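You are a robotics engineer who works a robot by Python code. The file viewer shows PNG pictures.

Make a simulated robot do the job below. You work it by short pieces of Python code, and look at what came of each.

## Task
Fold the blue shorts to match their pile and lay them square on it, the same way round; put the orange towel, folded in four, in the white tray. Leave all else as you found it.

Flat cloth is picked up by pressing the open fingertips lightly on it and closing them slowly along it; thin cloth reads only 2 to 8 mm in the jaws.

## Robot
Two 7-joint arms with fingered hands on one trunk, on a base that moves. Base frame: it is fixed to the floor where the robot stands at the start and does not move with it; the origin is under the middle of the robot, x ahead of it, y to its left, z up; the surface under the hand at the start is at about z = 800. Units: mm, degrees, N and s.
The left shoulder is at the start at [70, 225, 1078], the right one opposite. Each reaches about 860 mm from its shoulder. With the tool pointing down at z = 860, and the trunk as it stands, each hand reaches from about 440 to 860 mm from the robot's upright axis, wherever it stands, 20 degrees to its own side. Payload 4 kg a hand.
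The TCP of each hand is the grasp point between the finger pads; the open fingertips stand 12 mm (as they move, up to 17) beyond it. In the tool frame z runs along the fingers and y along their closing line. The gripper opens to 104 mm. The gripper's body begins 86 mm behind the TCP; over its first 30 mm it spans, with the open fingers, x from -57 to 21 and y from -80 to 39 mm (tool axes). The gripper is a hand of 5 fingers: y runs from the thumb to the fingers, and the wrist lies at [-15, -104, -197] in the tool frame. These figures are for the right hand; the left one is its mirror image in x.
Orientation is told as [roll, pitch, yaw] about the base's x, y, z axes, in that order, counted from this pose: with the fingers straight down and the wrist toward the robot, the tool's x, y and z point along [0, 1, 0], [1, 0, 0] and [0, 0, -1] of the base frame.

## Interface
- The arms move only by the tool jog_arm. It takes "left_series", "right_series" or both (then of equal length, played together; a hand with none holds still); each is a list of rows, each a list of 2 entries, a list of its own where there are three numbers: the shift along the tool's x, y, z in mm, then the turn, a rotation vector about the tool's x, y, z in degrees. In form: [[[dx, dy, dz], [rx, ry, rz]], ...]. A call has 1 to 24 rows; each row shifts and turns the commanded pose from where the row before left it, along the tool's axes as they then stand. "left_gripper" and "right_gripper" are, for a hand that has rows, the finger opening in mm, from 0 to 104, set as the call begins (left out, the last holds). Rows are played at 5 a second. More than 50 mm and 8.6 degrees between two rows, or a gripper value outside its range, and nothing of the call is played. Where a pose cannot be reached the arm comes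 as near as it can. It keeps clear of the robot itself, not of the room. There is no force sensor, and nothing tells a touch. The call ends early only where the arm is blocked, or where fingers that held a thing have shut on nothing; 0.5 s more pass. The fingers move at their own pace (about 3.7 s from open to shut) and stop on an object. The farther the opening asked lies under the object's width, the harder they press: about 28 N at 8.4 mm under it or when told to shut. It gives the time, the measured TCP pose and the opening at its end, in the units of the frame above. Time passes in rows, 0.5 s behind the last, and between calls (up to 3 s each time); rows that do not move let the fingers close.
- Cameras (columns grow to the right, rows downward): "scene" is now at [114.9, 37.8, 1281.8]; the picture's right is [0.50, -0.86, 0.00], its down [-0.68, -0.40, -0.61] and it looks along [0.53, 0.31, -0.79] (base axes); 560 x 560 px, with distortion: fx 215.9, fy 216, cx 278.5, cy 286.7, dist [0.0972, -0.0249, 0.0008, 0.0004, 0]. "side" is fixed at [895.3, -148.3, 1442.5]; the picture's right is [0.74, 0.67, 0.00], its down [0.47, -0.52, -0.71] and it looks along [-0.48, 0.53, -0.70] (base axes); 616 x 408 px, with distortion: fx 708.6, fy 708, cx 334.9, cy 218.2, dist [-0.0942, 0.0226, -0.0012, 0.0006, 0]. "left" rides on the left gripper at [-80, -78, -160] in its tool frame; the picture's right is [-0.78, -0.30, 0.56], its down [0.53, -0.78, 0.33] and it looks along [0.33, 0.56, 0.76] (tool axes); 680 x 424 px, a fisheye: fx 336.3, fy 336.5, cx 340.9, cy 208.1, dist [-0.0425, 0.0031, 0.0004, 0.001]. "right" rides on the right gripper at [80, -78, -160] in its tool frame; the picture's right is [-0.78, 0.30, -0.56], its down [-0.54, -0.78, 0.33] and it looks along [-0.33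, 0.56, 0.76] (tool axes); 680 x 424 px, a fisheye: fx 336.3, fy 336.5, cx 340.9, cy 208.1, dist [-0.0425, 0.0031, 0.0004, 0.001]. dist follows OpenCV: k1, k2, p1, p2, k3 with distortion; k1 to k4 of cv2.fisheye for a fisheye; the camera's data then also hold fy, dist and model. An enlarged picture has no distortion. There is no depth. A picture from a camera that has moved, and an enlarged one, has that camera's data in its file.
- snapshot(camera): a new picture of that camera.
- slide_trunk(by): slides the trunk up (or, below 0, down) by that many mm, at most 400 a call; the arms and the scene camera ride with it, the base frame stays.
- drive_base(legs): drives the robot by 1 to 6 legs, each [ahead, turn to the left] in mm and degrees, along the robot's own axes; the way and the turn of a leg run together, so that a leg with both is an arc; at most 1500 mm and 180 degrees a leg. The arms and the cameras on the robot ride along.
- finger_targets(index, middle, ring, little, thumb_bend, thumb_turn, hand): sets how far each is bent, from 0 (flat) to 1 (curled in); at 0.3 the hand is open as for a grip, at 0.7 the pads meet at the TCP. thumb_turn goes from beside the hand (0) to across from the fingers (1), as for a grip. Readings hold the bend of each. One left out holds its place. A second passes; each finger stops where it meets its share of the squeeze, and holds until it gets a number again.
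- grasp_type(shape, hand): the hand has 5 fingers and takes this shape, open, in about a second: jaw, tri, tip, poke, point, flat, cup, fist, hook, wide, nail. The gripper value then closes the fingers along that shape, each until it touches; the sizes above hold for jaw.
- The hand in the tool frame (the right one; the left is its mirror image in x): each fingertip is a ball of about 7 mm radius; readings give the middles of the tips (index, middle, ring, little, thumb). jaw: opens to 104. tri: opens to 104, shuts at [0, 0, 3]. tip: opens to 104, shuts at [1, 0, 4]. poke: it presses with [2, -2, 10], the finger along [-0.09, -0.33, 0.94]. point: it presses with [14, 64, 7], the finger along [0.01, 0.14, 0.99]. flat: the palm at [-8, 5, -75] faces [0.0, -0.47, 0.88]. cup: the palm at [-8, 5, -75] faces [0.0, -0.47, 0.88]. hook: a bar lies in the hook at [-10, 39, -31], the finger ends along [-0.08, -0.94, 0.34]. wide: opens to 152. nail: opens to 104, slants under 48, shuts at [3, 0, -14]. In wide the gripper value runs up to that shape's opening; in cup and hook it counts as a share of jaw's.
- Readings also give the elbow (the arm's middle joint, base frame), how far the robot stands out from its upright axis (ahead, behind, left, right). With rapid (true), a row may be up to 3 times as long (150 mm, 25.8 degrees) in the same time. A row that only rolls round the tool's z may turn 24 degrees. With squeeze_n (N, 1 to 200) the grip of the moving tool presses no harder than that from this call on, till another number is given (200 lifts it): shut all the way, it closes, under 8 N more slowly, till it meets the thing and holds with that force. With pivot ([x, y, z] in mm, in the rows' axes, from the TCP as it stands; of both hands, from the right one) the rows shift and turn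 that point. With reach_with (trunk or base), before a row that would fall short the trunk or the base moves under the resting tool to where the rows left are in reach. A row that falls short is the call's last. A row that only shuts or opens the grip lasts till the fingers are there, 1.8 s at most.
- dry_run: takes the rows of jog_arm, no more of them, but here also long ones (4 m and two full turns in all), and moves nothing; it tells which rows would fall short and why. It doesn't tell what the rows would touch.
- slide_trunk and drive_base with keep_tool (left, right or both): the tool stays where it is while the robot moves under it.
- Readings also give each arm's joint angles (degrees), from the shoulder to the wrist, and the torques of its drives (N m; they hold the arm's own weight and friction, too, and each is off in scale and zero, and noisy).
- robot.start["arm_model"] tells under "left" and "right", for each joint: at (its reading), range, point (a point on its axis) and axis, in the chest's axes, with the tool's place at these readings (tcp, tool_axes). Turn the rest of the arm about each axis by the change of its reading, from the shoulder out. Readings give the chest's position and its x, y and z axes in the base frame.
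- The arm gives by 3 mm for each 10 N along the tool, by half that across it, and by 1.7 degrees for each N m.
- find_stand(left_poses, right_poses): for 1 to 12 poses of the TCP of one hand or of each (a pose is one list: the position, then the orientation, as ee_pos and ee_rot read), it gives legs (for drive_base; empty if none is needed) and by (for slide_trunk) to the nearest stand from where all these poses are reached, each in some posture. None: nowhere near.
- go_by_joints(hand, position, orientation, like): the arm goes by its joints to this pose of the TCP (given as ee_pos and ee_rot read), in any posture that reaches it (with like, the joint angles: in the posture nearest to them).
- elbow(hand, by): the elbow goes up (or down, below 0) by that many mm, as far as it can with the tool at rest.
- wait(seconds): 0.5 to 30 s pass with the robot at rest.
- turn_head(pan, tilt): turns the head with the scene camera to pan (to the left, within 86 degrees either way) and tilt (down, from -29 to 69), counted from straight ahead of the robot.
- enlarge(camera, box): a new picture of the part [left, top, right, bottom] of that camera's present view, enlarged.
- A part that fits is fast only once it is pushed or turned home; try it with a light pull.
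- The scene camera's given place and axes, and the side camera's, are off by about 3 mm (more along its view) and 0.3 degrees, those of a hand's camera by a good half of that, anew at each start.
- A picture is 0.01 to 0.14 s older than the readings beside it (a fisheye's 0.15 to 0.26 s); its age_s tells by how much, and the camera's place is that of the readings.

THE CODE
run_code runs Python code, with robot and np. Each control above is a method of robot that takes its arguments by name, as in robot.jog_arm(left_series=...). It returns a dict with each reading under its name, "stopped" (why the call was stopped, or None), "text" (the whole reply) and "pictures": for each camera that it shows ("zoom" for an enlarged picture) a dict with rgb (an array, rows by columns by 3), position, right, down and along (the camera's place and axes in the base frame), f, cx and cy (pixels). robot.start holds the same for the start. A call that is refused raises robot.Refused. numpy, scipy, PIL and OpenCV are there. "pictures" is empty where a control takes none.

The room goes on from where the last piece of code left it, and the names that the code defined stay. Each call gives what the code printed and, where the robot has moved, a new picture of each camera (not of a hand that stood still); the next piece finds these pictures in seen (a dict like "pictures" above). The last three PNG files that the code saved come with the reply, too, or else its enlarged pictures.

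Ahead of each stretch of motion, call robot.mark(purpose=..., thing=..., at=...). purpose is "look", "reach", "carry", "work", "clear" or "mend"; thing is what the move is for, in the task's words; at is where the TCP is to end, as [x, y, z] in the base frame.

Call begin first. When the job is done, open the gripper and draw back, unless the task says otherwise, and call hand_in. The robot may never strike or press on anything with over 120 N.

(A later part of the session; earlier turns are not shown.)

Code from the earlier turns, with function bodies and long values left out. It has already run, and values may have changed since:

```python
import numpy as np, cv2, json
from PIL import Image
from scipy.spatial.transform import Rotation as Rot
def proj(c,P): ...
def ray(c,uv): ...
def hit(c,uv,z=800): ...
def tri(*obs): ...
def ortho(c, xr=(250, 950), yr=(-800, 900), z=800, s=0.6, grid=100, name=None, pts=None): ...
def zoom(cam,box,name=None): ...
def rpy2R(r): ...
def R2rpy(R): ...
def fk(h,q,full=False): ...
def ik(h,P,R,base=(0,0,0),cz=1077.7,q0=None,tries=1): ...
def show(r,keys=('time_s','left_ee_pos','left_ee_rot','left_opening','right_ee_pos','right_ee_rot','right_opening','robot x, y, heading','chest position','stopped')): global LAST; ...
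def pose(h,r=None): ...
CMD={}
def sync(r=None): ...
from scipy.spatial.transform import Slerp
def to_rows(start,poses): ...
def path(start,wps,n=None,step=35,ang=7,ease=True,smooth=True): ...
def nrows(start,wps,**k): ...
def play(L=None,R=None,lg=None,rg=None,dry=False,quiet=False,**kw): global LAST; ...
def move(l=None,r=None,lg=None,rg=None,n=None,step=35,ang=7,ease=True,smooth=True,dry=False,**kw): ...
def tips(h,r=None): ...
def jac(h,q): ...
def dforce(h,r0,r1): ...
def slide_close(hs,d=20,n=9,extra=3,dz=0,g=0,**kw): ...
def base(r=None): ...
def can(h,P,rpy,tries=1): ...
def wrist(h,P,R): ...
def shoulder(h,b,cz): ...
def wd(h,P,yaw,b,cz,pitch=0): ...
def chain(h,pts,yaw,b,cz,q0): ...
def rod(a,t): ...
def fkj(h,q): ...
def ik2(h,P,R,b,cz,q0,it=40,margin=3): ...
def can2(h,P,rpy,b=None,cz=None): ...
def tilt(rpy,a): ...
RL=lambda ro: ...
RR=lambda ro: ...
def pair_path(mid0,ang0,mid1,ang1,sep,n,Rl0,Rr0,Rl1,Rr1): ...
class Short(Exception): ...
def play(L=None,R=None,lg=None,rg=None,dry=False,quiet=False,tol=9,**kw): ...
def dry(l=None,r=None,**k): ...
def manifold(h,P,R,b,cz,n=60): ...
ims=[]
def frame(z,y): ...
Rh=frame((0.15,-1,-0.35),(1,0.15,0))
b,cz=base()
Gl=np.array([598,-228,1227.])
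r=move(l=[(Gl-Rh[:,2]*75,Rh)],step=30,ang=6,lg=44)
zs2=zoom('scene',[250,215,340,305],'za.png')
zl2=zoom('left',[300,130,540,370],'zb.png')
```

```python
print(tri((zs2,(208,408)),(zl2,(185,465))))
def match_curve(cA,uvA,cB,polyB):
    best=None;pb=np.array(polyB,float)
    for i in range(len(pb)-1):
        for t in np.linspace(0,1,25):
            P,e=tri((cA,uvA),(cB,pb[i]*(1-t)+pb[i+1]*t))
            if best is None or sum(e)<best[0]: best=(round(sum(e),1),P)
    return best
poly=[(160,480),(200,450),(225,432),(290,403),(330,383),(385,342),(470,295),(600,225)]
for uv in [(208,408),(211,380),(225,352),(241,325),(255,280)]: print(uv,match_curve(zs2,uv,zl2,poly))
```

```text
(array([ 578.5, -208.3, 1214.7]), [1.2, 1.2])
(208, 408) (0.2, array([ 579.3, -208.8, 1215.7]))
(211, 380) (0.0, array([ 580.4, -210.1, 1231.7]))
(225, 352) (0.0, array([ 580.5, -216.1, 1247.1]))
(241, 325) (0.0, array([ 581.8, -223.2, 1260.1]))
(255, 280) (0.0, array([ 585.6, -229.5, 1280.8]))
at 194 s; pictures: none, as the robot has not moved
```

```python
Gl=np.array([588,-223,1232.])
r=move(l=[(Gl,Rh)],step=14)
z1=zoom('left',[300,170,500,370],'za.png')
r=slide_close(['left'],d=0,n=7,extra=2)
z2=zoom('left',[300,170,500,370],'zb.png');zs2=zoom('scene',[250,215,340,305],'zc.png')
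```

```text
{'time_s': 196.1, 'left_ee_pos': [588.8, -224.0, 1232.2], 'left_ee_rot': [-70.8, -0.1, 8.9], 'left_opening': 41.2, 'right_ee_pos': [542.6, -269.8, 1469.7], 'right_ee_rot': [0.2, -37.6, 37.6], 'right_opening': 0.0, 'robot x, y, heading': [38.3, -79.3, -1.3], 'chest position': [40.1, -79.0, 1435.8], 'stopped': None}
left err [ 0.8 -1.   0.2]
{'time_s': 200.1, 'left_ee_pos': [588.8, -223.5, 1232.5], 'left_ee_rot': [-70.8, -0.1, 8.9], 'left_opening': 0.0, 'right_ee_pos': [542.5, -269.6, 1469.8], 'right_ee_rot': [0.2, -37.6, 37.6], 'right_opening': 0.0, 'robot x, y, heading': [38.3, -79.3, -1.3], 'chest position': [40.0, -78.7, 1435.8], 'stopped': None}
left err [ 0.8 -0.5  0.5]
at 201 s; pictures: scene, left, side, za.png, zb.png, zc.png
```

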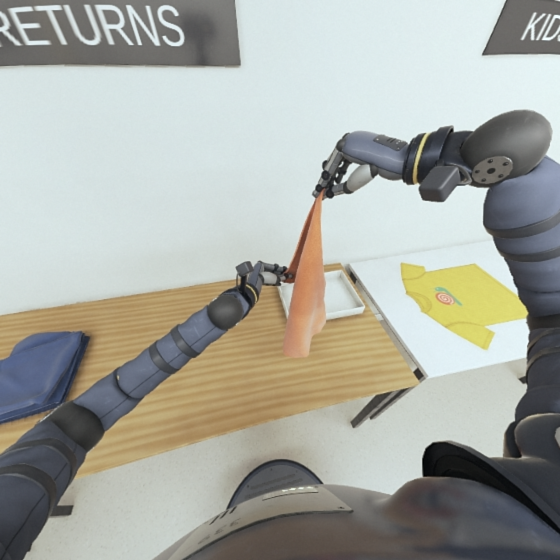

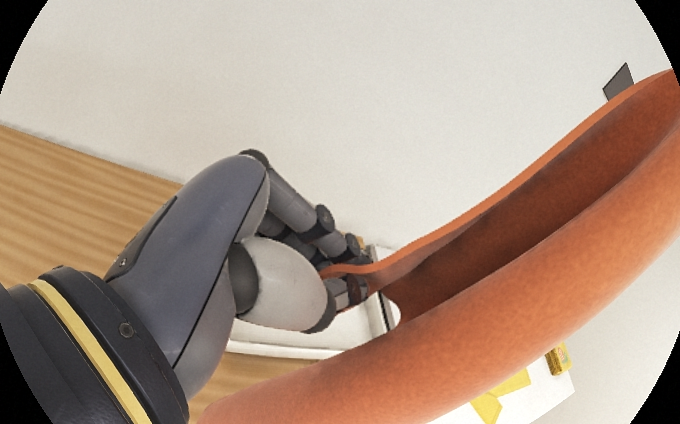

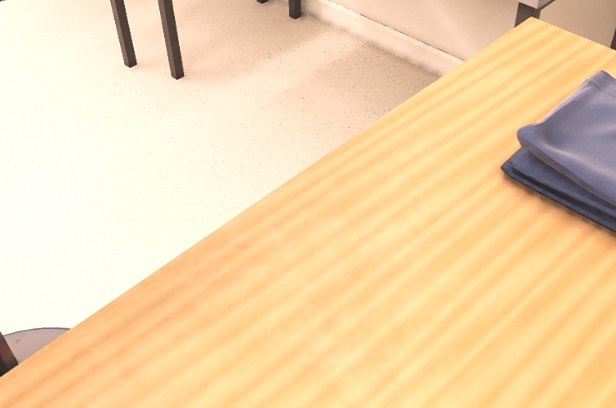

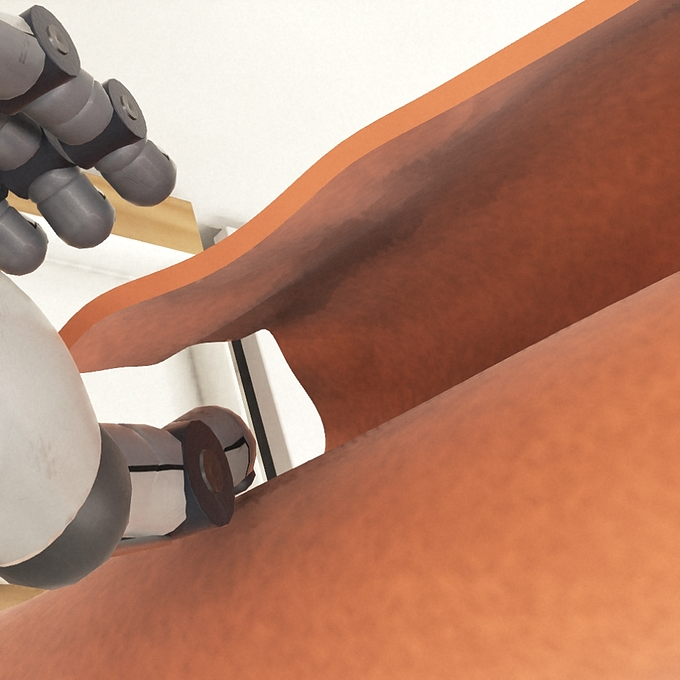

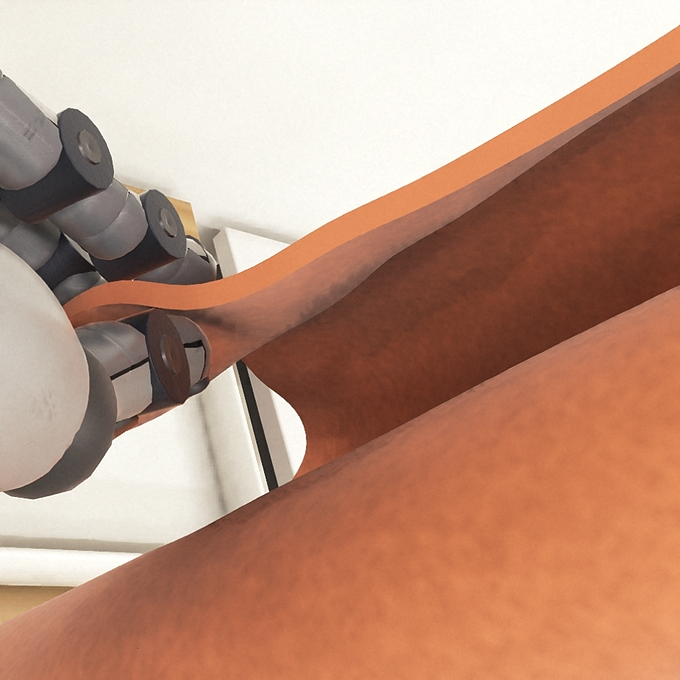

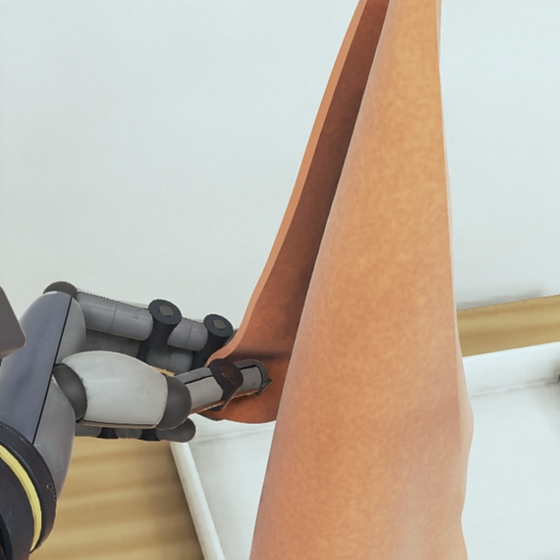

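```python
def towelposes(C,phi,ryaw,alpha,sep=248):
    v=np.array([np.cos(np.radians(phi)),np.sin(np.radians(phi)),0]);u=np.array([-v[1],v[0],0]);C=np.array([C[0],C[1],0.])
    out=[]
    for s_,z,lean,al in ((175,1340,0,alpha),(60,1220,0,alpha),(-110,1075,0,alpha),(0,990,10,alpha*0.7),(110,835,25,alpha*0.5)):
        m=C+u*s_+np.array([0,0,z])
        Lean=Rot.from_rotvec(-v*np.radians(lean)).as_matrix()
        Rr=Lean@Rot.from_rotvec(-u*np.radians(al)).as_matrix()@rpy2R([0,0,ryaw])
        Rl=Lean@rpy2R([0,0,phi-90])
        out.append((m+v*sep/2,Rl,m-v*sep/2,Rr))
    return out
o=towelposes((600,-30),35,110,30);print(o[-1][1][:,2],o[0][3][:,2])
b,cz=base()
for phi,ry in ((25,105),(35,110),(45,110)):
  for C in ((600,-30),(580,-80),(600,30)):
    for c_ in (1435,1300,1220):
        ql=np.array([50,30,-50,100,60,-80,20.]);qr=np.array([50,50,-30,110,100,-80,-40.]);es=[]
        for pl,Rl,pr,Rr in towelposes(C,phi,ry,25):
            e1,ql,_=ik2('left',pl,Rl,b,c_,ql,it=60,margin=8);e2,qr,_=ik2('right',pr,Rr,b,c_,qr,it=60,margin=8);es.append((int(e1),int(e2)))
        print(phi,C,c_,es)
```

```text
[ 0.24240388 -0.34618861 -0.90630779] [ 0.40957602  0.28678822 -0.8660254 ]
25 (600, -30) 1435 [(0, 0), (0, 0), (4, 0), (0, 0), (41, 0)]
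25 (600, -30) 1300 [(0, 0), (0, 0), (0, 0), (0, 0), (0, 0)]
25 (600, -30) 1220 [(0, 0), (0, 0), (0, 0), (0, 0), (0, 0)]
25 (580, -80) 1435 [(0, 0), (0, 0), (0, 0), (0, 0), (22, 0)]
25 (580, -80) 1300 [(0, 0), (0, 0), (0, 0), (0, 0), (0, 0)]
25 (580, -80) 1220 [(0, 0), (0, 0), (0, 0), (0, 0), (0, 0)]
25 (600, 30) 1435 [(0, 0), (0, 0), (0, 0), (0, 0), (53, 0)]
25 (600, 30) 1300 [(0, 0), (0, 0), (0, 0), (0, 0), (0, 0)]
25 (600, 30) 1220 [(0, 0), (0, 0), (0, 0), (0, 0), (0, 0)]
35 (600, -30) 1435 [(0, 0), (0, 0), (0, 0), (0, 0), (9, 0)]
35 (600, -30) 1300 [(0, 0), (0, 0), (0, 0), (0, 0), (0, 0)]
35 (600, -30) 1220 [(0, 0), (0, 0), (0, 0), (0, 0), (0, 0)]
35 (580, -80) 1435 [(0, 0), (0, 0), (0, 0), (0, 0), (0, 0)]
35 (580, -80) 1300 [(0, 0), (0, 0), (0, 0), (0, 0), (0, 0)]
35 (580, -80) 1220 [(0, 0), (0, 0), (0, 0), (0, 0), (0, 0)]
35 (600, 30) 1435 [(0, 0), (0, 0), (0, 0), (0, 0), (22, 0)]
35 (600, 30) 1300 [(0, 0), (0, 0), (0, 0), (0, 0), (0, 0)]
35 (600, 30) 1220 [(0, 0), (0, 0), (0, 0), (0, 0), (0, 0)]
45 (600, -30) 1435 [(0, 0), (0, 0), (0, 0), (0, 0), (0, 0)]
45 (600, -30) 1300 [(0, 0), (0, 0), (0, 0), (0, 0), (0, 0)]
45 (600, -30) 1220 [(0, 0), (0, 0), (0, 0), (0, 0), (0, 0)]
45 (580, -80) 1435 [(0, 0), (0, 0), (0, 0), (0, 0), (0, 0)]
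45 (580, -80) 1300 [(0, 0), (0, 0), (0, 0), (0, 0), (0, 0)]
45 (580, -80) 1220 [(0, 0), (0, 0), (0, 0), (0, 0), (0, 0)]
45 (600, 30) 1435 [(0, 0), (0, 0), (0, 0), (0, 0), (0, 0)]
45 (600, 30) 1300 [(0, 0), (0, 0), (0, 0), (0, 0), (0, 0)]
45 (600, 30) 1220 [(0, 0), (0, 0), (0, 0), (0, 0), (0, 0)]
at 201 s; pictures: none, as the robot has not moved
```

```python
phi=35.;v=np.array([np.cos(np.radians(phi)),np.sin(np.radians(phi)),0]);u=np.array([-v[1],v[0],0]);C=np.array([600,-30,0.])
def TP(s_,z,lean=0,al=25,sep=248,sv=0,ry=110):
    m=C+u*s_+v*sv+np.array([0,0,z]);Lean=Rot.from_rotvec(-v*np.radians(lean)).as_matrix()
    return (m+v*sep/2,Lean@rpy2R([0,0,phi-90])),(m-v*sep/2,Lean@Rot.from_rotvec(-u*np.radians(al)).as_matrix()@rpy2R([0,0,ry]))
sync()
(tl,Rl),(tr,Rr)=TP(170,1480,sep=244)
n=24;uu=np.arange(1,n+1)/n;uu=np.clip(uu-0.6*np.sin(2*np.pi*uu)/(2*np.pi),0,1)
pl,pr=CMD['left'][0],CMD['right'][0];d0=(pl-pr)/np.linalg.norm(pl-pr);ax=np.cross(d0,v);an=np.arccos(d0@v);ax/=np.linalg.norm(ax)
sl=Slerp([0,1],Rot.from_matrix([CMD['left'][1],Rl]));sr=Slerp([0,1],Rot.from_matrix([CMD['right'][1],Rr]))
L=[];R=[]
for t in uu:
    p=pr+(tr-pr)*t;d=Rot.from_rotvec(ax*an*t).apply(d0)*(244-10*np.sin(np.pi*t))
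    R.append((p,sr(t).as_matrix()));L.append((p+d,sl(t).as_matrix()))
print(np.degrees(Rot.from_matrix(CMD['left'][1].T@Rl).magnitude()),np.degrees(Rot.from_matrix(CMD['right'][1].T@Rr).magnitude()))
play(L,R,dry=True)
```

```text
92.43677528374823 73.69024360774057
every row is in reach
left fingertips at the last pose, as now bent (base frame): [[600.0, 171.0, 1475.0], [615.0, 185.0, 1476.0], [625.0, 194.0, 1480.0], [640.0, 202.0, 1492.0], [599.0, 187.0, 1477.0]]
right fingertips at the last pose, as now bent (base frame): [[395.0, 43.0, 1473.0], [414.0, 40.0, 1484.0], [426.0, 47.0, 1491.0], [434.0, 49.0, 1509.0], [404.0, 38.0, 1478.0]]
at 201 s; pictures: scene, side
```

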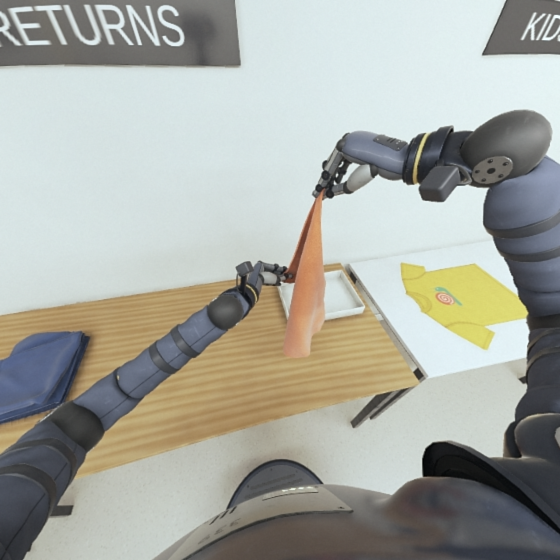

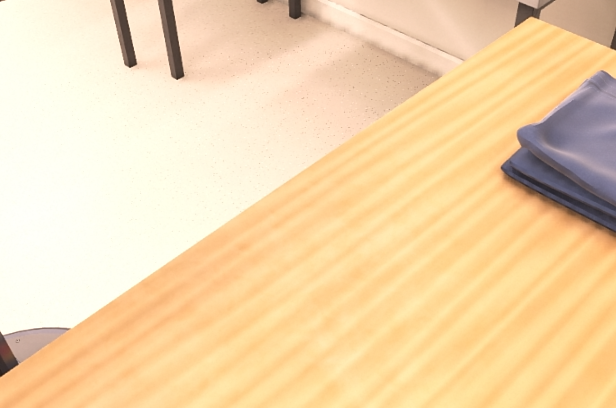

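```python
robot.mark(purpose='work',thing='orange towel',at=tr.round().tolist())
r=play(L,R)
print(r['left_joint angles'],r['right_joint angles'])
```

```text
{'time_s': 206.5, 'left_ee_pos': [603.7, 179.2, 1479.4], 'left_ee_rot': [0.0, -0.1, -55.3], 'left_opening': 0.0, 'right_ee_pos': [402.6, 39.2, 1479.6], 'right_ee_rot': [-24.5, -6.2, 111.3], 'right_opening': 0.0, 'robot x, y, heading': [38.3, -79.3, -1.3], 'chest position': [40.2, -78.5, 1435.7], 'stopped': None}
left err [ 1.3 -0.  -0.6]
right err [ 0.  -0.1 -0.4]
[109.2, 52.7, -75.0, 79.0, 111.2, -87.3, -20.5] [94.1, 9.2, -52.0, 108.3, 93.3, -78.0, -16.5]
at 207 s; pictures: scene, right, left, side
```

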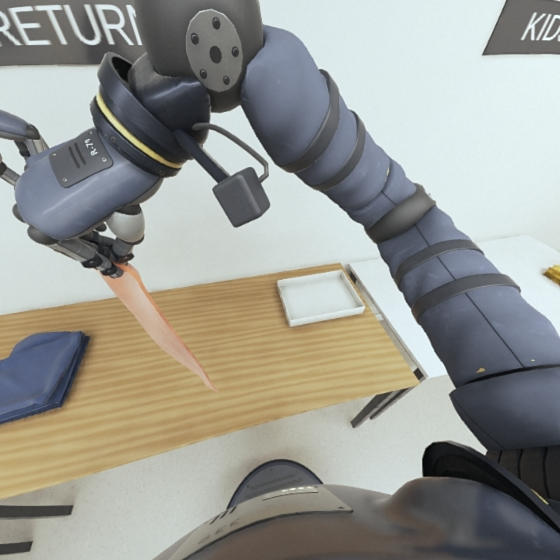

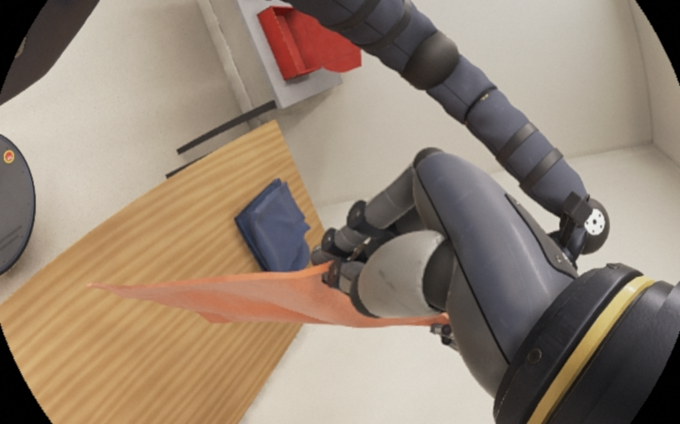

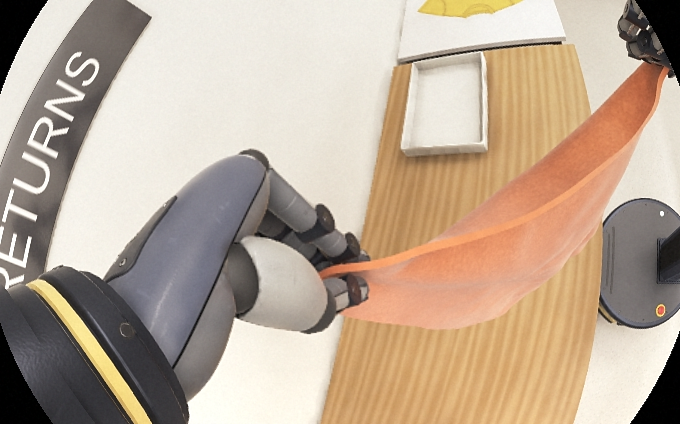

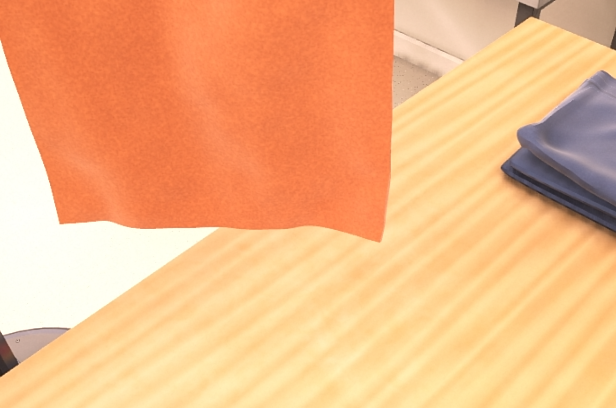

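```python
P5={k:robot.snapshot(camera=k)['pictures'][k] for k in ('side','right','scene','left')}
def orange_mask(im):
    im=im.astype(int);r_,g_,b_=im[...,0],im[...,1],im[...,2]
    return ((r_-g_)>0.27*r_)&(r_>110)&((g_-b_)<0.75*(r_-g_)+10)
for k in ('side','right','scene'):
    m=orange_mask(P5[k]['rgb']).astype(np.uint8);cs,_=cv2.findContours(m,cv2.RETR_EXTERNAL,cv2.CHAIN_APPROX_NONE);c=max(cs,key=cv2.contourArea)
    print(k,cv2.approxPolyDP(c,4,True)[:,0].tolist())
print(tri((seen['side'],(60,224)),(seen['right'],(87,286)),(seen['scene'],(218,390))),tri((seen['side'],(382,242)),(seen['right'],(213,323))))
```

```text
side [[0, 0], [0, 25], [54, 157], [68, 206], [110, 206], [151, 220], [245, 226], [320, 220], [381, 231], [389, 177], [393, 0]]
right [[448, 323], [443, 312], [402, 319], [361, 315], [346, 294], [321, 281], [321, 272], [335, 258], [293, 271], [253, 268], [162, 278], [93, 273], [120, 280], [148, 299], [154, 299], [152, 292], [186, 311], [239, 321]]
scene [[117, 264], [127, 270]]
(array([411.5,  18.8, 996.9]), [3.4, 3.9, 1.5]) (array([641.4, 195.5, 997.8]), [2.6, 2.6])
at 209 s; pictures: none, as the robot has not moved
```

```python
robot.mark(purpose='work',thing='orange towel',at=TP(-135,1030)[1][0].round().tolist())
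r=robot.slide_trunk(by=-160);show(r);sync(r)
W=[TP(150,1288,sep=252),TP(95,1250,sep=254),TP(-10,1160,sep=254),TP(-135,1035,sep=254)]
Lw=[w[0] for w in W];Rw=[w[1] for w in W]
n=22;L=path(CMD['left'],Lw,n=n);R=path(CMD['right'],Rw,n=n)
print('sep range',min(np.linalg.norm(a[0]-b_[0]) for a,b_ in zip(L,R)),max(np.linalg.norm(a[0]-b_[0]) for a,b_ in zip(L,R)))
a={'left_series':to_rows(CMD['left'],L),'right_series':to_rows(CMD['right'],R)}
t=robot.dry_run(**a)['text'];print(t[:200])
if t.startswith('every row'): r=play(L,R)
```

```text
{'time_s': 211.8, 'left_ee_pos': [602.9, 179.7, 1320.7], 'left_ee_rot': [0.0, -0.1, -55.3], 'left_opening': 0.0, 'right_ee_pos': [402.1, 39.2, 1320.8], 'right_ee_rot': [-24.6, -6.2, 111.3], 'right_opening': 0.0, 'robot x, y, heading': [38.3, -79.3, -1.3], 'chest position': [39.5, -78.4, 1274.1], 'stopped': None}
sep range 247.99691082463508 254.30628726195357
every row is in reach
left fingertips at the last pose, as now bent (base frame): [[780.0, -75.0, 1029.0], [794.0, -63.0, 1030.0], [804.0, -53.0, 1034.0], [819.0, -45.0, 1046.0], [777.0, -60.0, 1031.0
{'time_s': 216.7, 'left_ee_pos': [782.4, -68.6, 1033.3], 'left_ee_rot': [-0.2, 0.0, -54.8], 'left_opening': 0.0, 'right_ee_pos': [572.5, -214.3, 1033.7], 'right_ee_rot': [-23.9, -6.3, 111.7], 'right_opening': 0.0, 'robot x, y, heading': [38.3, -79.3, -1.4], 'chest position': [40.2, -79.3, 1275.2], 'stopped': None}
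left err [ 0.9 -0.9 -1.7]
right err [-0.9 -0.9 -1.3]
at 217 s; pictures: scene, right, left, side
```

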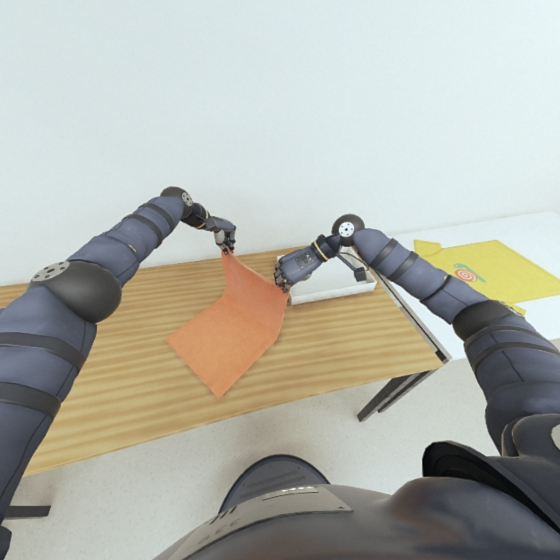

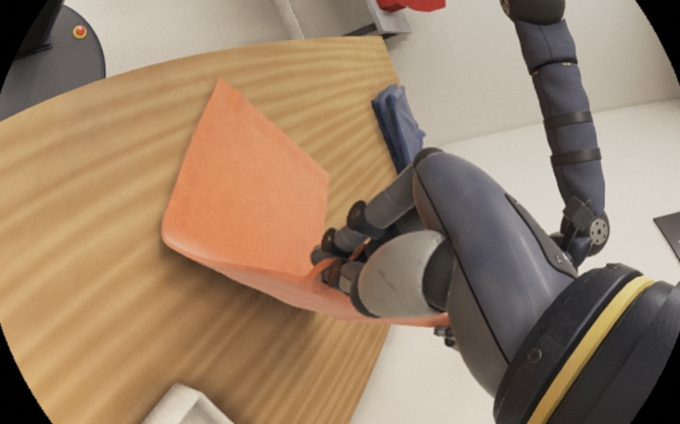

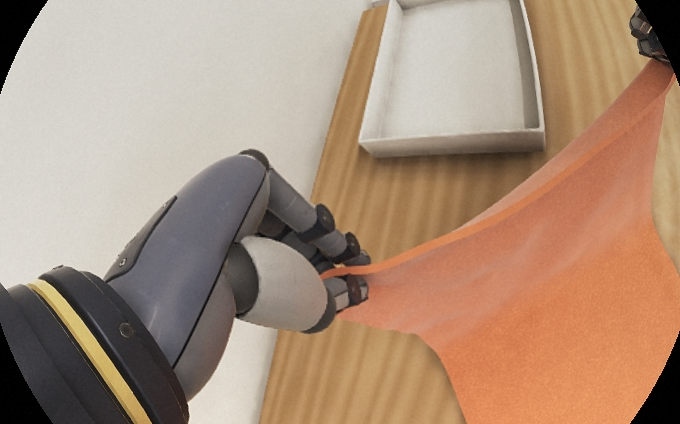

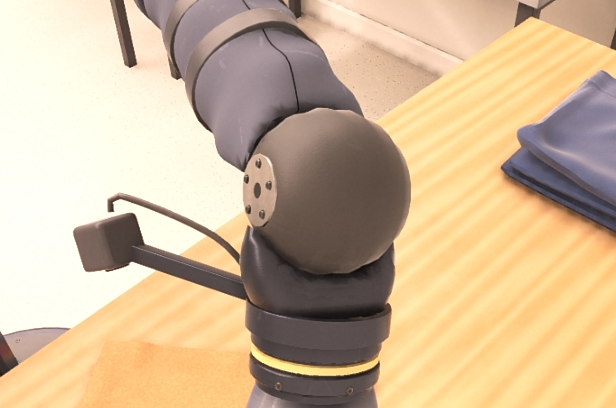

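```python
P6={k:robot.snapshot(camera=k)['pictures'][k] for k in ('side','right','scene','left')}
zs=zoom('scene',[150,235,310,405],'za.png')
a=ortho(zs,xr=(340,850),yr=(-300,250),z=803,s=1.1,grid=50);b_=ortho(P6['right'],xr=(340,850),yr=(-300,250),z=803,s=1.1,grid=50)
Image.fromarray(np.hstack([a,b_])).save('o1.png')
for nm,P in (('near',[hit(P6['scene'],(220,398),803),hit(P6['right'],(220,78),803),hit(P6['side'],(106,337),803)]),('far',[hit(P6['scene'],(165,340),803),hit(P6['right'],(330,176),803)])):
    print(nm,[(p[:2].round(1).tolist(),round((p-C)@u,1),round((p-C)@v,1)) for p in P])
```

```text
near [([402.6, 19.3], np.float64(153.6), np.float64(-133.4)), ([399.2, 26.4], np.float64(161.4), np.float64(-132.1)), ([396.8, 22.7], np.float64(159.7), np.float64(-136.2))]
far [([634.5, 193.8], np.float64(163.6), np.float64(156.6)), ([642.6, 199.5], np.float64(163.5), np.float64(166.5))]
at 218 s; pictures: za.png, o1.png
```

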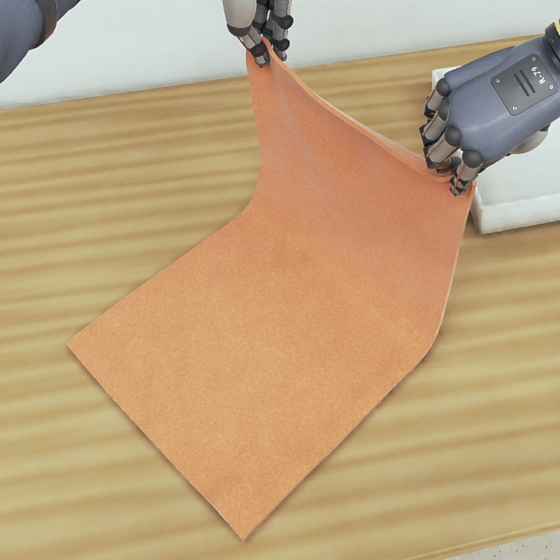

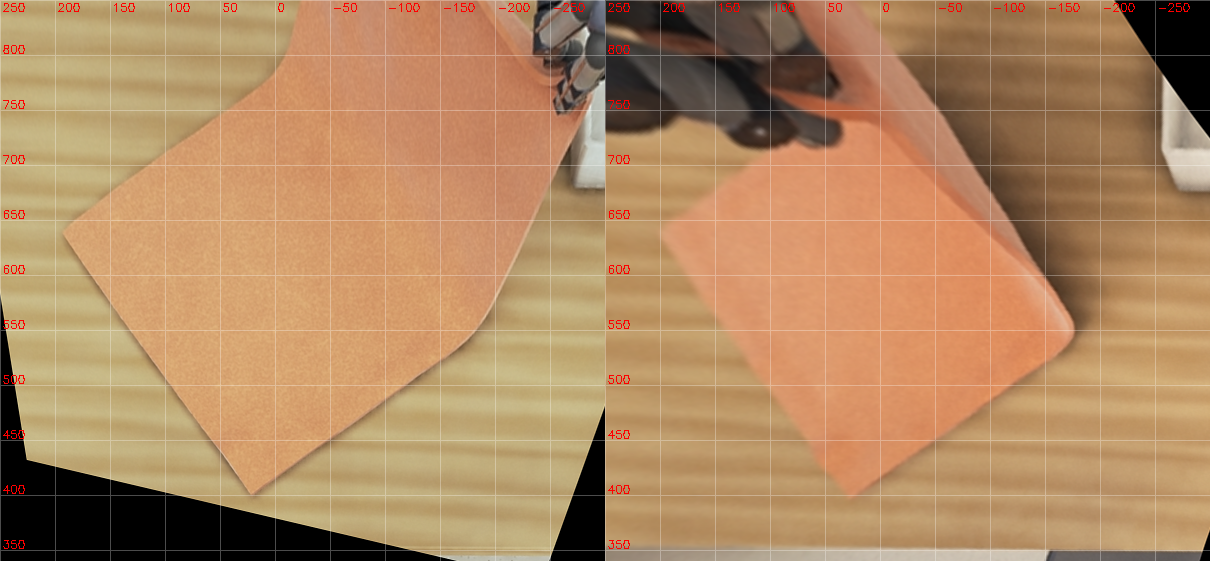

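```python
def run_pair(W,n,**kw):
    L=path(CMD['left'],[w[0] for w in W],n=n);R=path(CMD['right'],[w[1] for w in W],n=n)
    t=robot.dry_run(left_series=to_rows(CMD['left'],L),right_series=to_rows(CMD['right'],R))['text']
    if not t.startswith('every row'): print(t[:600]); return None
    return play(L,R,**kw)
sync()
robot.mark(purpose='work',thing='orange towel',at=TP(135,835)[1][0].round().tolist())
W=[TP(-65,1018,5,sep=259,sv=8),TP(20,982,18,sep=260,sv=10,al=22,ry=113),TP(88,918,32,sep=261,sv=10,al=18,ry=117),TP(124,858,40,sep=261,sv=10,al=15,ry=120)]
r=run_pair(W,20)
zs=zoom('scene',[140,240,310,415],'za.png');z1=zoom('left',[300,0,680,424],'zb.png');z2=zoom('right',[100,100,480,424],'zc.png')
```

```text
{'time_s': 222.5, 'left_ee_pos': [644.7, 153.6, 858.1], 'left_ee_rot': [0.3, -39.9, -55.4], 'left_opening': 0.0, 'right_ee_pos': [431.8, 4.5, 858.5], 'right_ee_rot': [-19.0, 38.4, 118.7], 'right_opening': 0.0, 'robot x, y, heading': [38.3, -79.3, -1.3], 'chest position': [39.9, -78.2, 1275.3], 'stopped': None}
left err [0.7 1.4 0.1]
right err [1.6 2.  0.5]
at 222 s; pictures: scene, right, left, side, za.png, zb.png, zc.png
```

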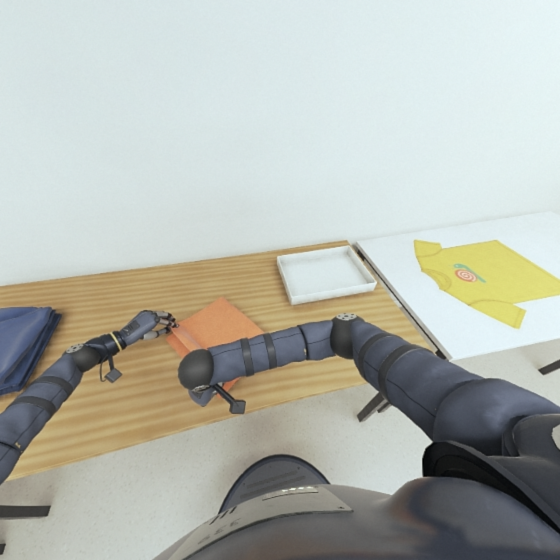

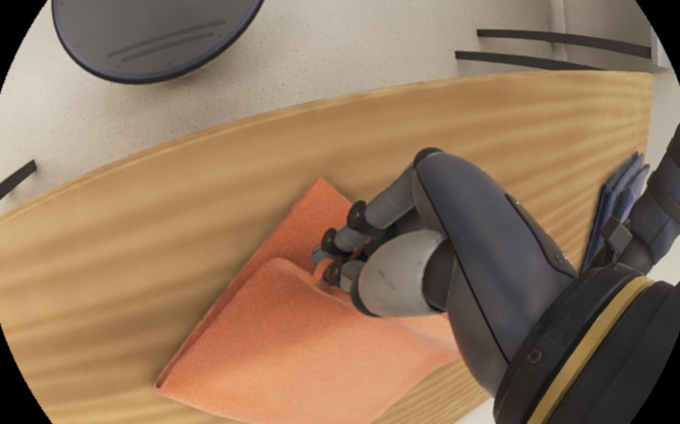

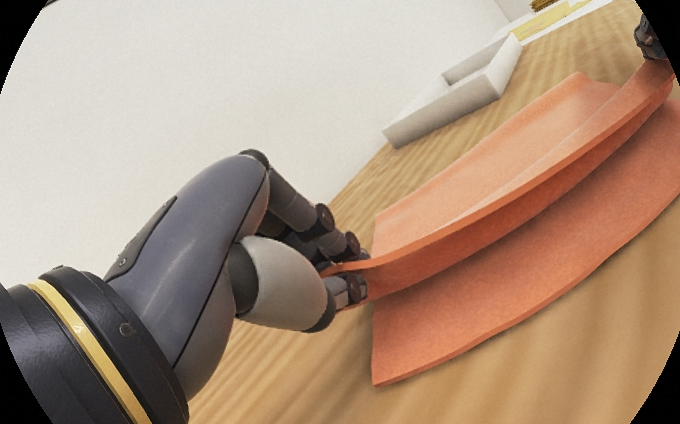

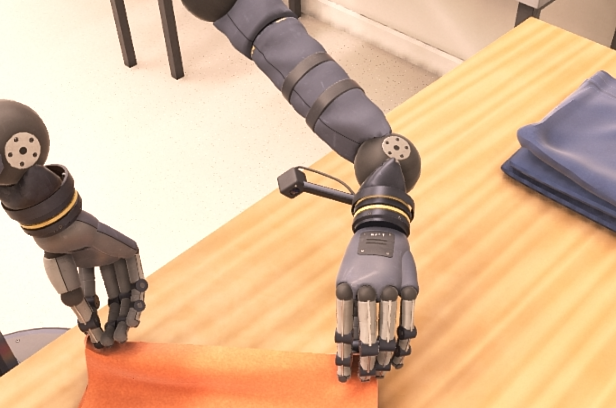

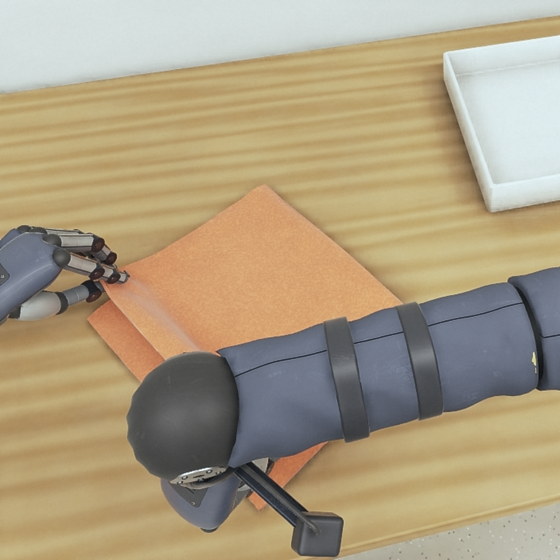

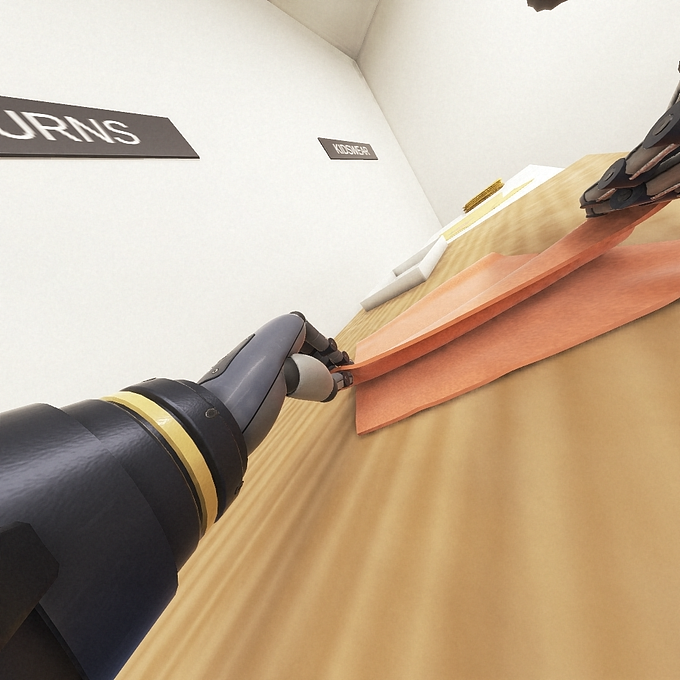

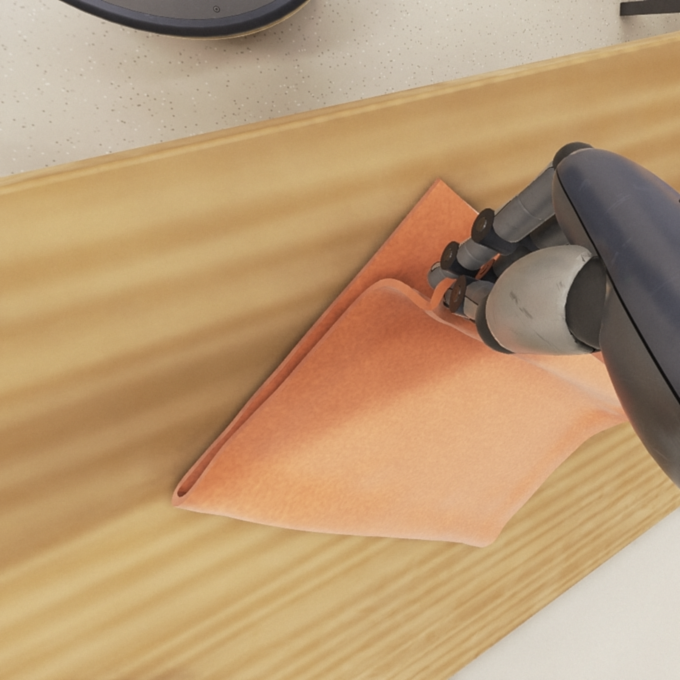

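```python
def sv(p): return (round(float((p-C)@u),1),round(float((p-C)@v),1))
print('near corner',sv(hit(z2,(440,180),803)),'far corner',sv(hit(zs,(87,319),803)),sv(hit(seen['left'],(373,385),802)))
print('fold near',sv(hit(z2,(172,500),807)),'fold far',sv(hit(zs,(265,184),810)),sv(hit(z2,(489,546),810)))
print('hands',sv(pose('left')[0]),sv(pose('right')[0]))
z3=zoom('right',[240,220,380,330],'za.png');z4=zoom('side',[60,290,200,408],'zb.png');z5=zoom('side',[300,300,420,408],'zc.png')
```

```text
near corner (161.1, -133.4) far corner (160.9, 159.1) (164.2, 162.0)
fold near (-76.0, -132.6) fold far (-85.1, 162.8) (-79.3, 172.7)
hands (124.8, 141.9) (124.7, -118.0)
at 222 s; pictures: za.png, zb.png, zc.png
```

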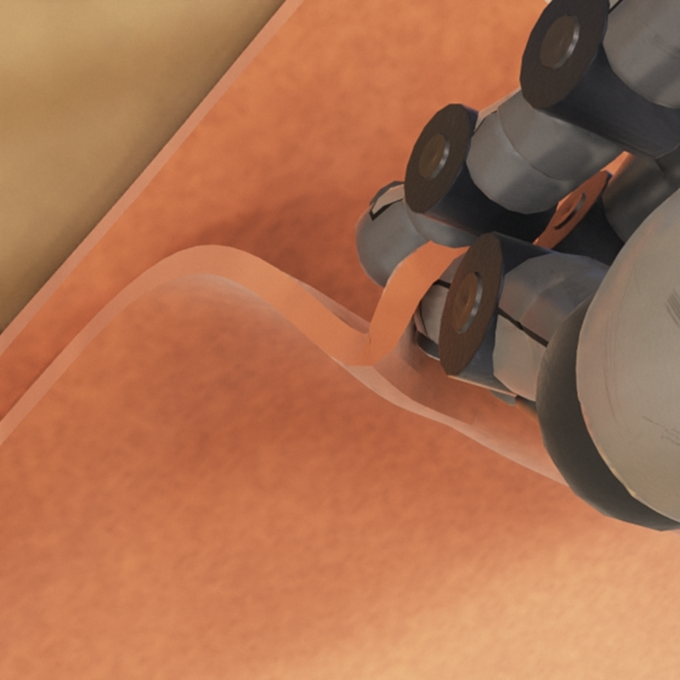

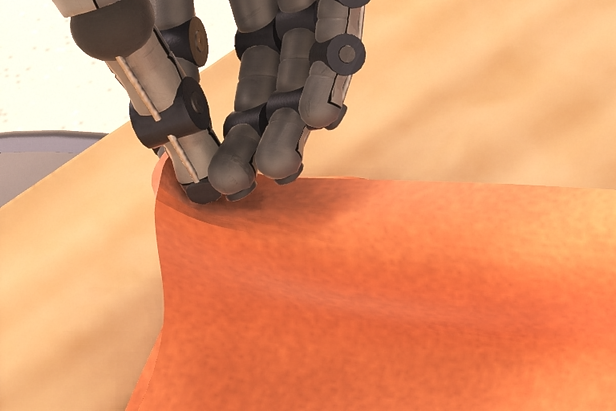

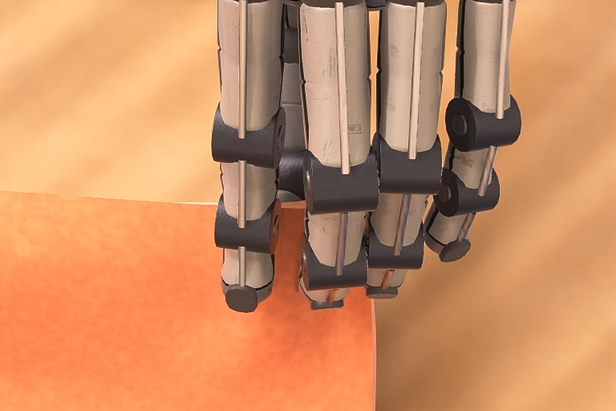

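```python
k=dict(sep=261,sv=11,al=15,ry=120)
W=[TP(143,835,42,**k)]
r=move(l=[w[0] for w in W],r=[w[1] for w in W],n=4)
robot.mark(purpose='clear',thing='orange towel',at=TP(185,900)[1][0].round().tolist())
W=[TP(147,837,42,**k)]
r=move(l=[w[0] for w in W],r=[w[1] for w in W],n=5,lg=26,rg=26)
W=[TP(185,850,40,**k),TP(190,910,25,sep=261,sv=11,al=10,ry=100)]
r=move(l=[w[0] for w in W],r=[w[1] for w in W],step=15,ang=5)
z1=zoom('right',[100,120,480,424],'zc.png');zs=zoom('scene',[140,260,310,415],'za.png')
```

```text
{'time_s': 223.8, 'left_ee_pos': [634.8, 169.8, 835.6], 'left_ee_rot': [0.3, -42.0, -55.4], 'left_opening': 0.0, 'right_ee_pos': [421.5, 20.9, 835.3], 'right_ee_rot': [-19.4, 40.5, 118.5], 'right_opening': 0.0, 'robot x, y, heading': [38.3, -79.3, -1.4], 'chest position': [39.9, -78.3, 1275.4], 'stopped': None}
left err [0.9 1.5 0.6]
right err [1.4 2.3 0.3]
{'time_s': 225.9, 'left_ee_pos': [632.8, 173.8, 837.8], 'left_ee_rot': [0.4, -42.0, -55.5], 'left_opening': 27.2, 'right_ee_pos': [418.8, 23.3, 836.3], 'right_ee_rot': [-19.3, 40.5, 118.5], 'right_opening': 24.6, 'robot x, y, heading': [38.3, -79.3, -1.3], 'chest position': [39.8, -78.2, 1275.4], 'stopped': None}
left err [1.2 2.2 0.8]
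right err [ 1.   1.4 -0.7]
{'time_s': 229.2, 'left_ee_pos': [608.5, 207.2, 911.0], 'left_ee_rot': [0.2, -25.0, -55.1], 'left_opening': 27.2, 'right_ee_pos': [393.9, 58.2, 909.1], 'right_ee_rot': [-19.7, 18.4, 98.8], 'right_opening': 25.9, 'robot x, y, heading': [38.3, -79.3, -1.4], 'chest position': [39.9, -78.2, 1275.4], 'stopped': None}
left err [1.6 0.4 1. ]
right err [ 0.8  1.1 -0.9]
at 229 s; pictures: scene, right, left, side, zc.png, za.png
```

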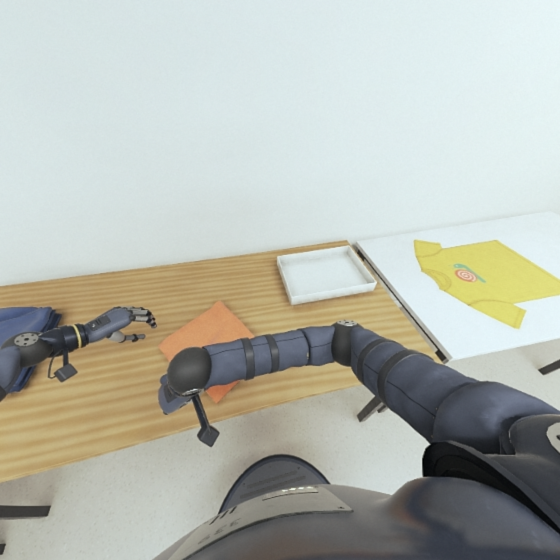

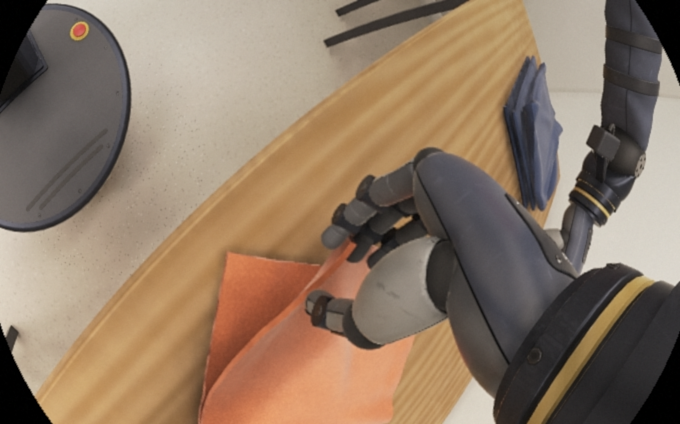

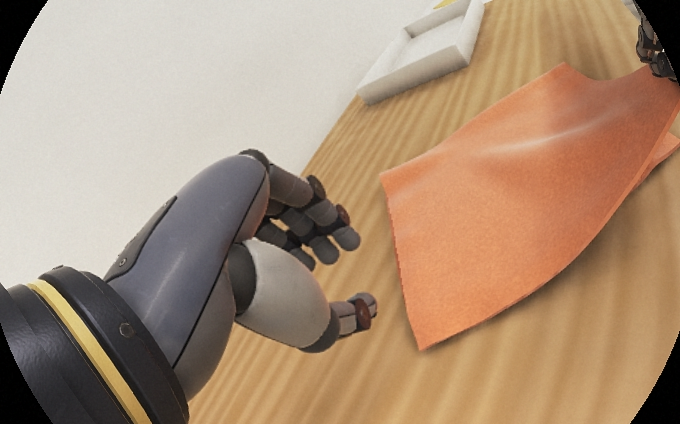

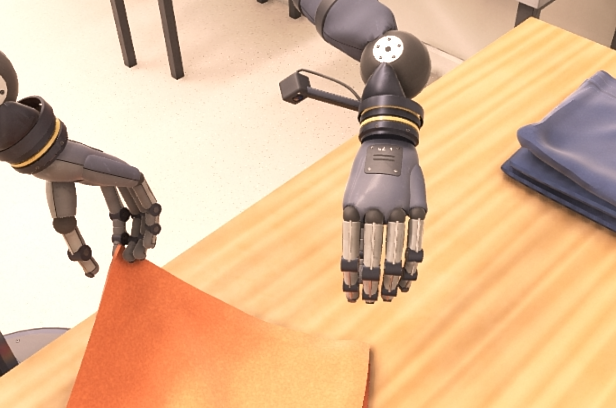

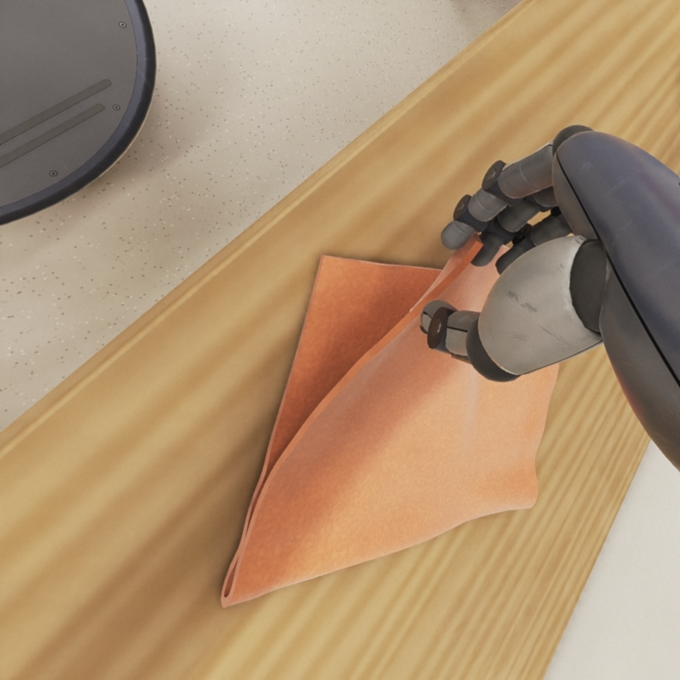

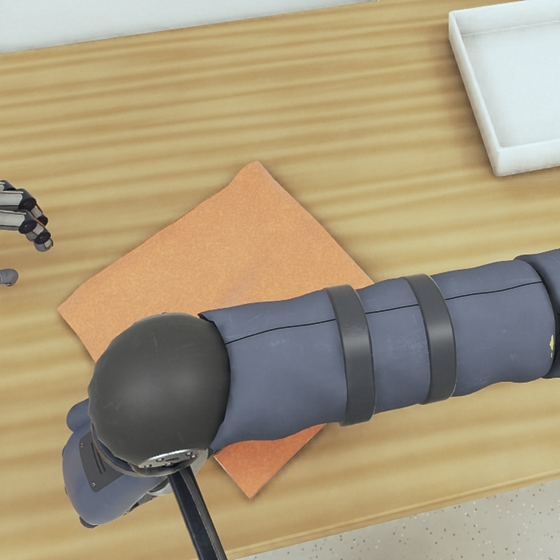

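```python
z2=zoom('left',[360,150,560,370],'za.png');z3=zoom('right',[290,200,400,300],'zb.png');z4=zoom('side',[70,200,190,290],'zc.png')
print('near bottom corner',sv(hit(z1,(323,255),803)),'fold near',sv(hit(z1,(224,605),807)))
print('far corner',sv(hit(zs,(58,309),806)),sv(hit(seen['left'],(420,350),803)),sv(hit(seen['side'],(368,341),807)))
print('fold far',sv(hit(zs,(255,160),812)))
print([sv(t) for t in tips('right')],tips('right'))
```

```text
near bottom corner (173.3, -136.9) fold near (-41.3, -144.1)
far corner (189.9, 150.6) (192.6, 156.4) (189.6, 153.0)
fold far (-64.1, 154.1)
[(207.9, -115.1), (201.8, -100.1), (199.0, -85.9), (201.4, -73.9), (171.6, -126.1)] [[386.5  74.3 896.9]
 [402.3  77.9 902.5]
 [415.5  83.7 911.5]
 [424.   92.6 926.2]
 [398.3  38.2 913.6]]
at 229 s; pictures: za.png, zb.png, zc.png
```

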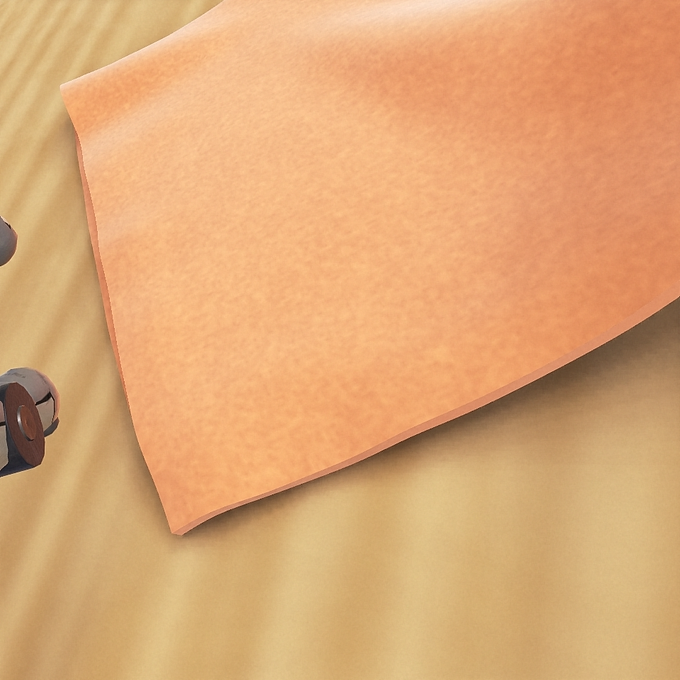

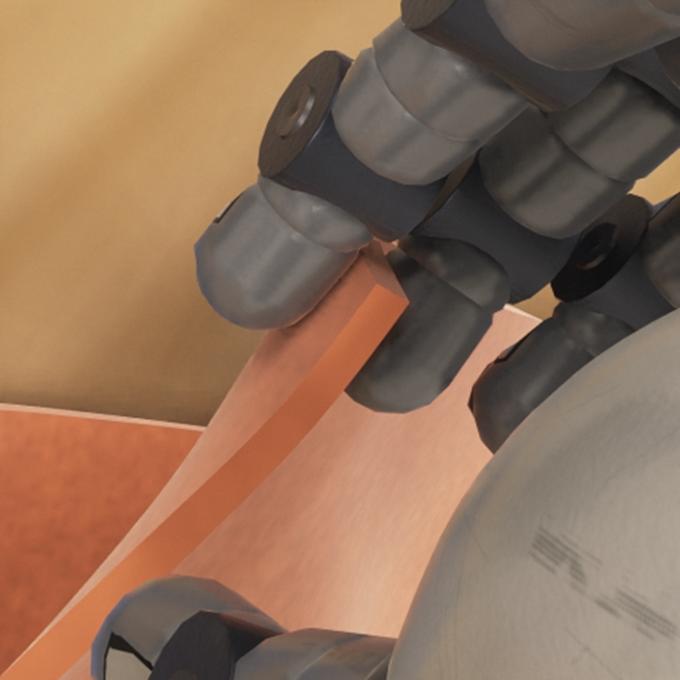

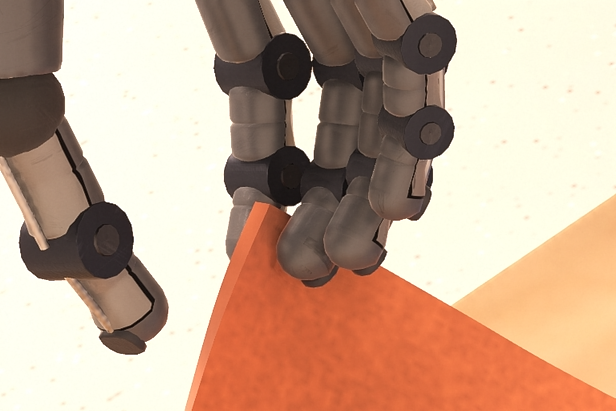

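```python
sync()
robot.mark(purpose='mend',thing='orange towel',at=(CMD['right'][0]+np.array([0,0,-45])).round().tolist())
print(LAST['right_bend'])
r=move(r=[(CMD['right'][0]+u*6+np.array([0,0,-45]),None)],n=4)
r=robot.finger_targets(hand='right',index=0.4,middle=0.68);show(r);print(r['right_bend'],tips('right'))
z3=zoom('right',[200,170,420,390],'zb.png');z4=zoom('side',[50,230,230,380],'zc.png')
```

```text
[0.6, 0.6, 0.6, 0.6, 0.6, 1.0]
{'time_s': 230.5, 'left_ee_pos': [608.4, 207.2, 911.0], 'left_ee_rot': [0.3, -25.0, -55.2], 'left_opening': 27.2, 'right_ee_pos': [390.9, 63.2, 864.1], 'right_ee_rot': [-19.7, 18.4, 98.8], 'right_opening': 27.7, 'robot x, y, heading': [38.3, -79.3, -1.3], 'chest position': [39.9, -78.3, 1275.4], 'stopped': None}
right err [0.4 0.1 0. ]
{'time_s': 231.4, 'left_ee_pos': [608.4, 207.2, 911.0], 'left_ee_rot': [0.3, -25.0, -55.2], 'left_opening': 27.2, 'right_ee_pos': [391.0, 63.3, 864.4], 'right_ee_rot': [-19.8, 18.4, 98.8], 'right_opening': 51.8, 'robot x, y, heading': [38.3, -79.3, -1.3], 'chest position': [39.9, -78.2, 1275.4], 'stopped': None}
[0.4, 0.68, 0.6, 0.6, 0.59, 1.0] [[379.7 103.7 843.9]
 [401.4  74.4 861.7]
 [412.6  88.8 866.8]
 [421.   97.7 881.5]
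 [395.4  43.3 868.9]]
at 231 s; pictures: scene, right, side, zb.png, zc.png
```

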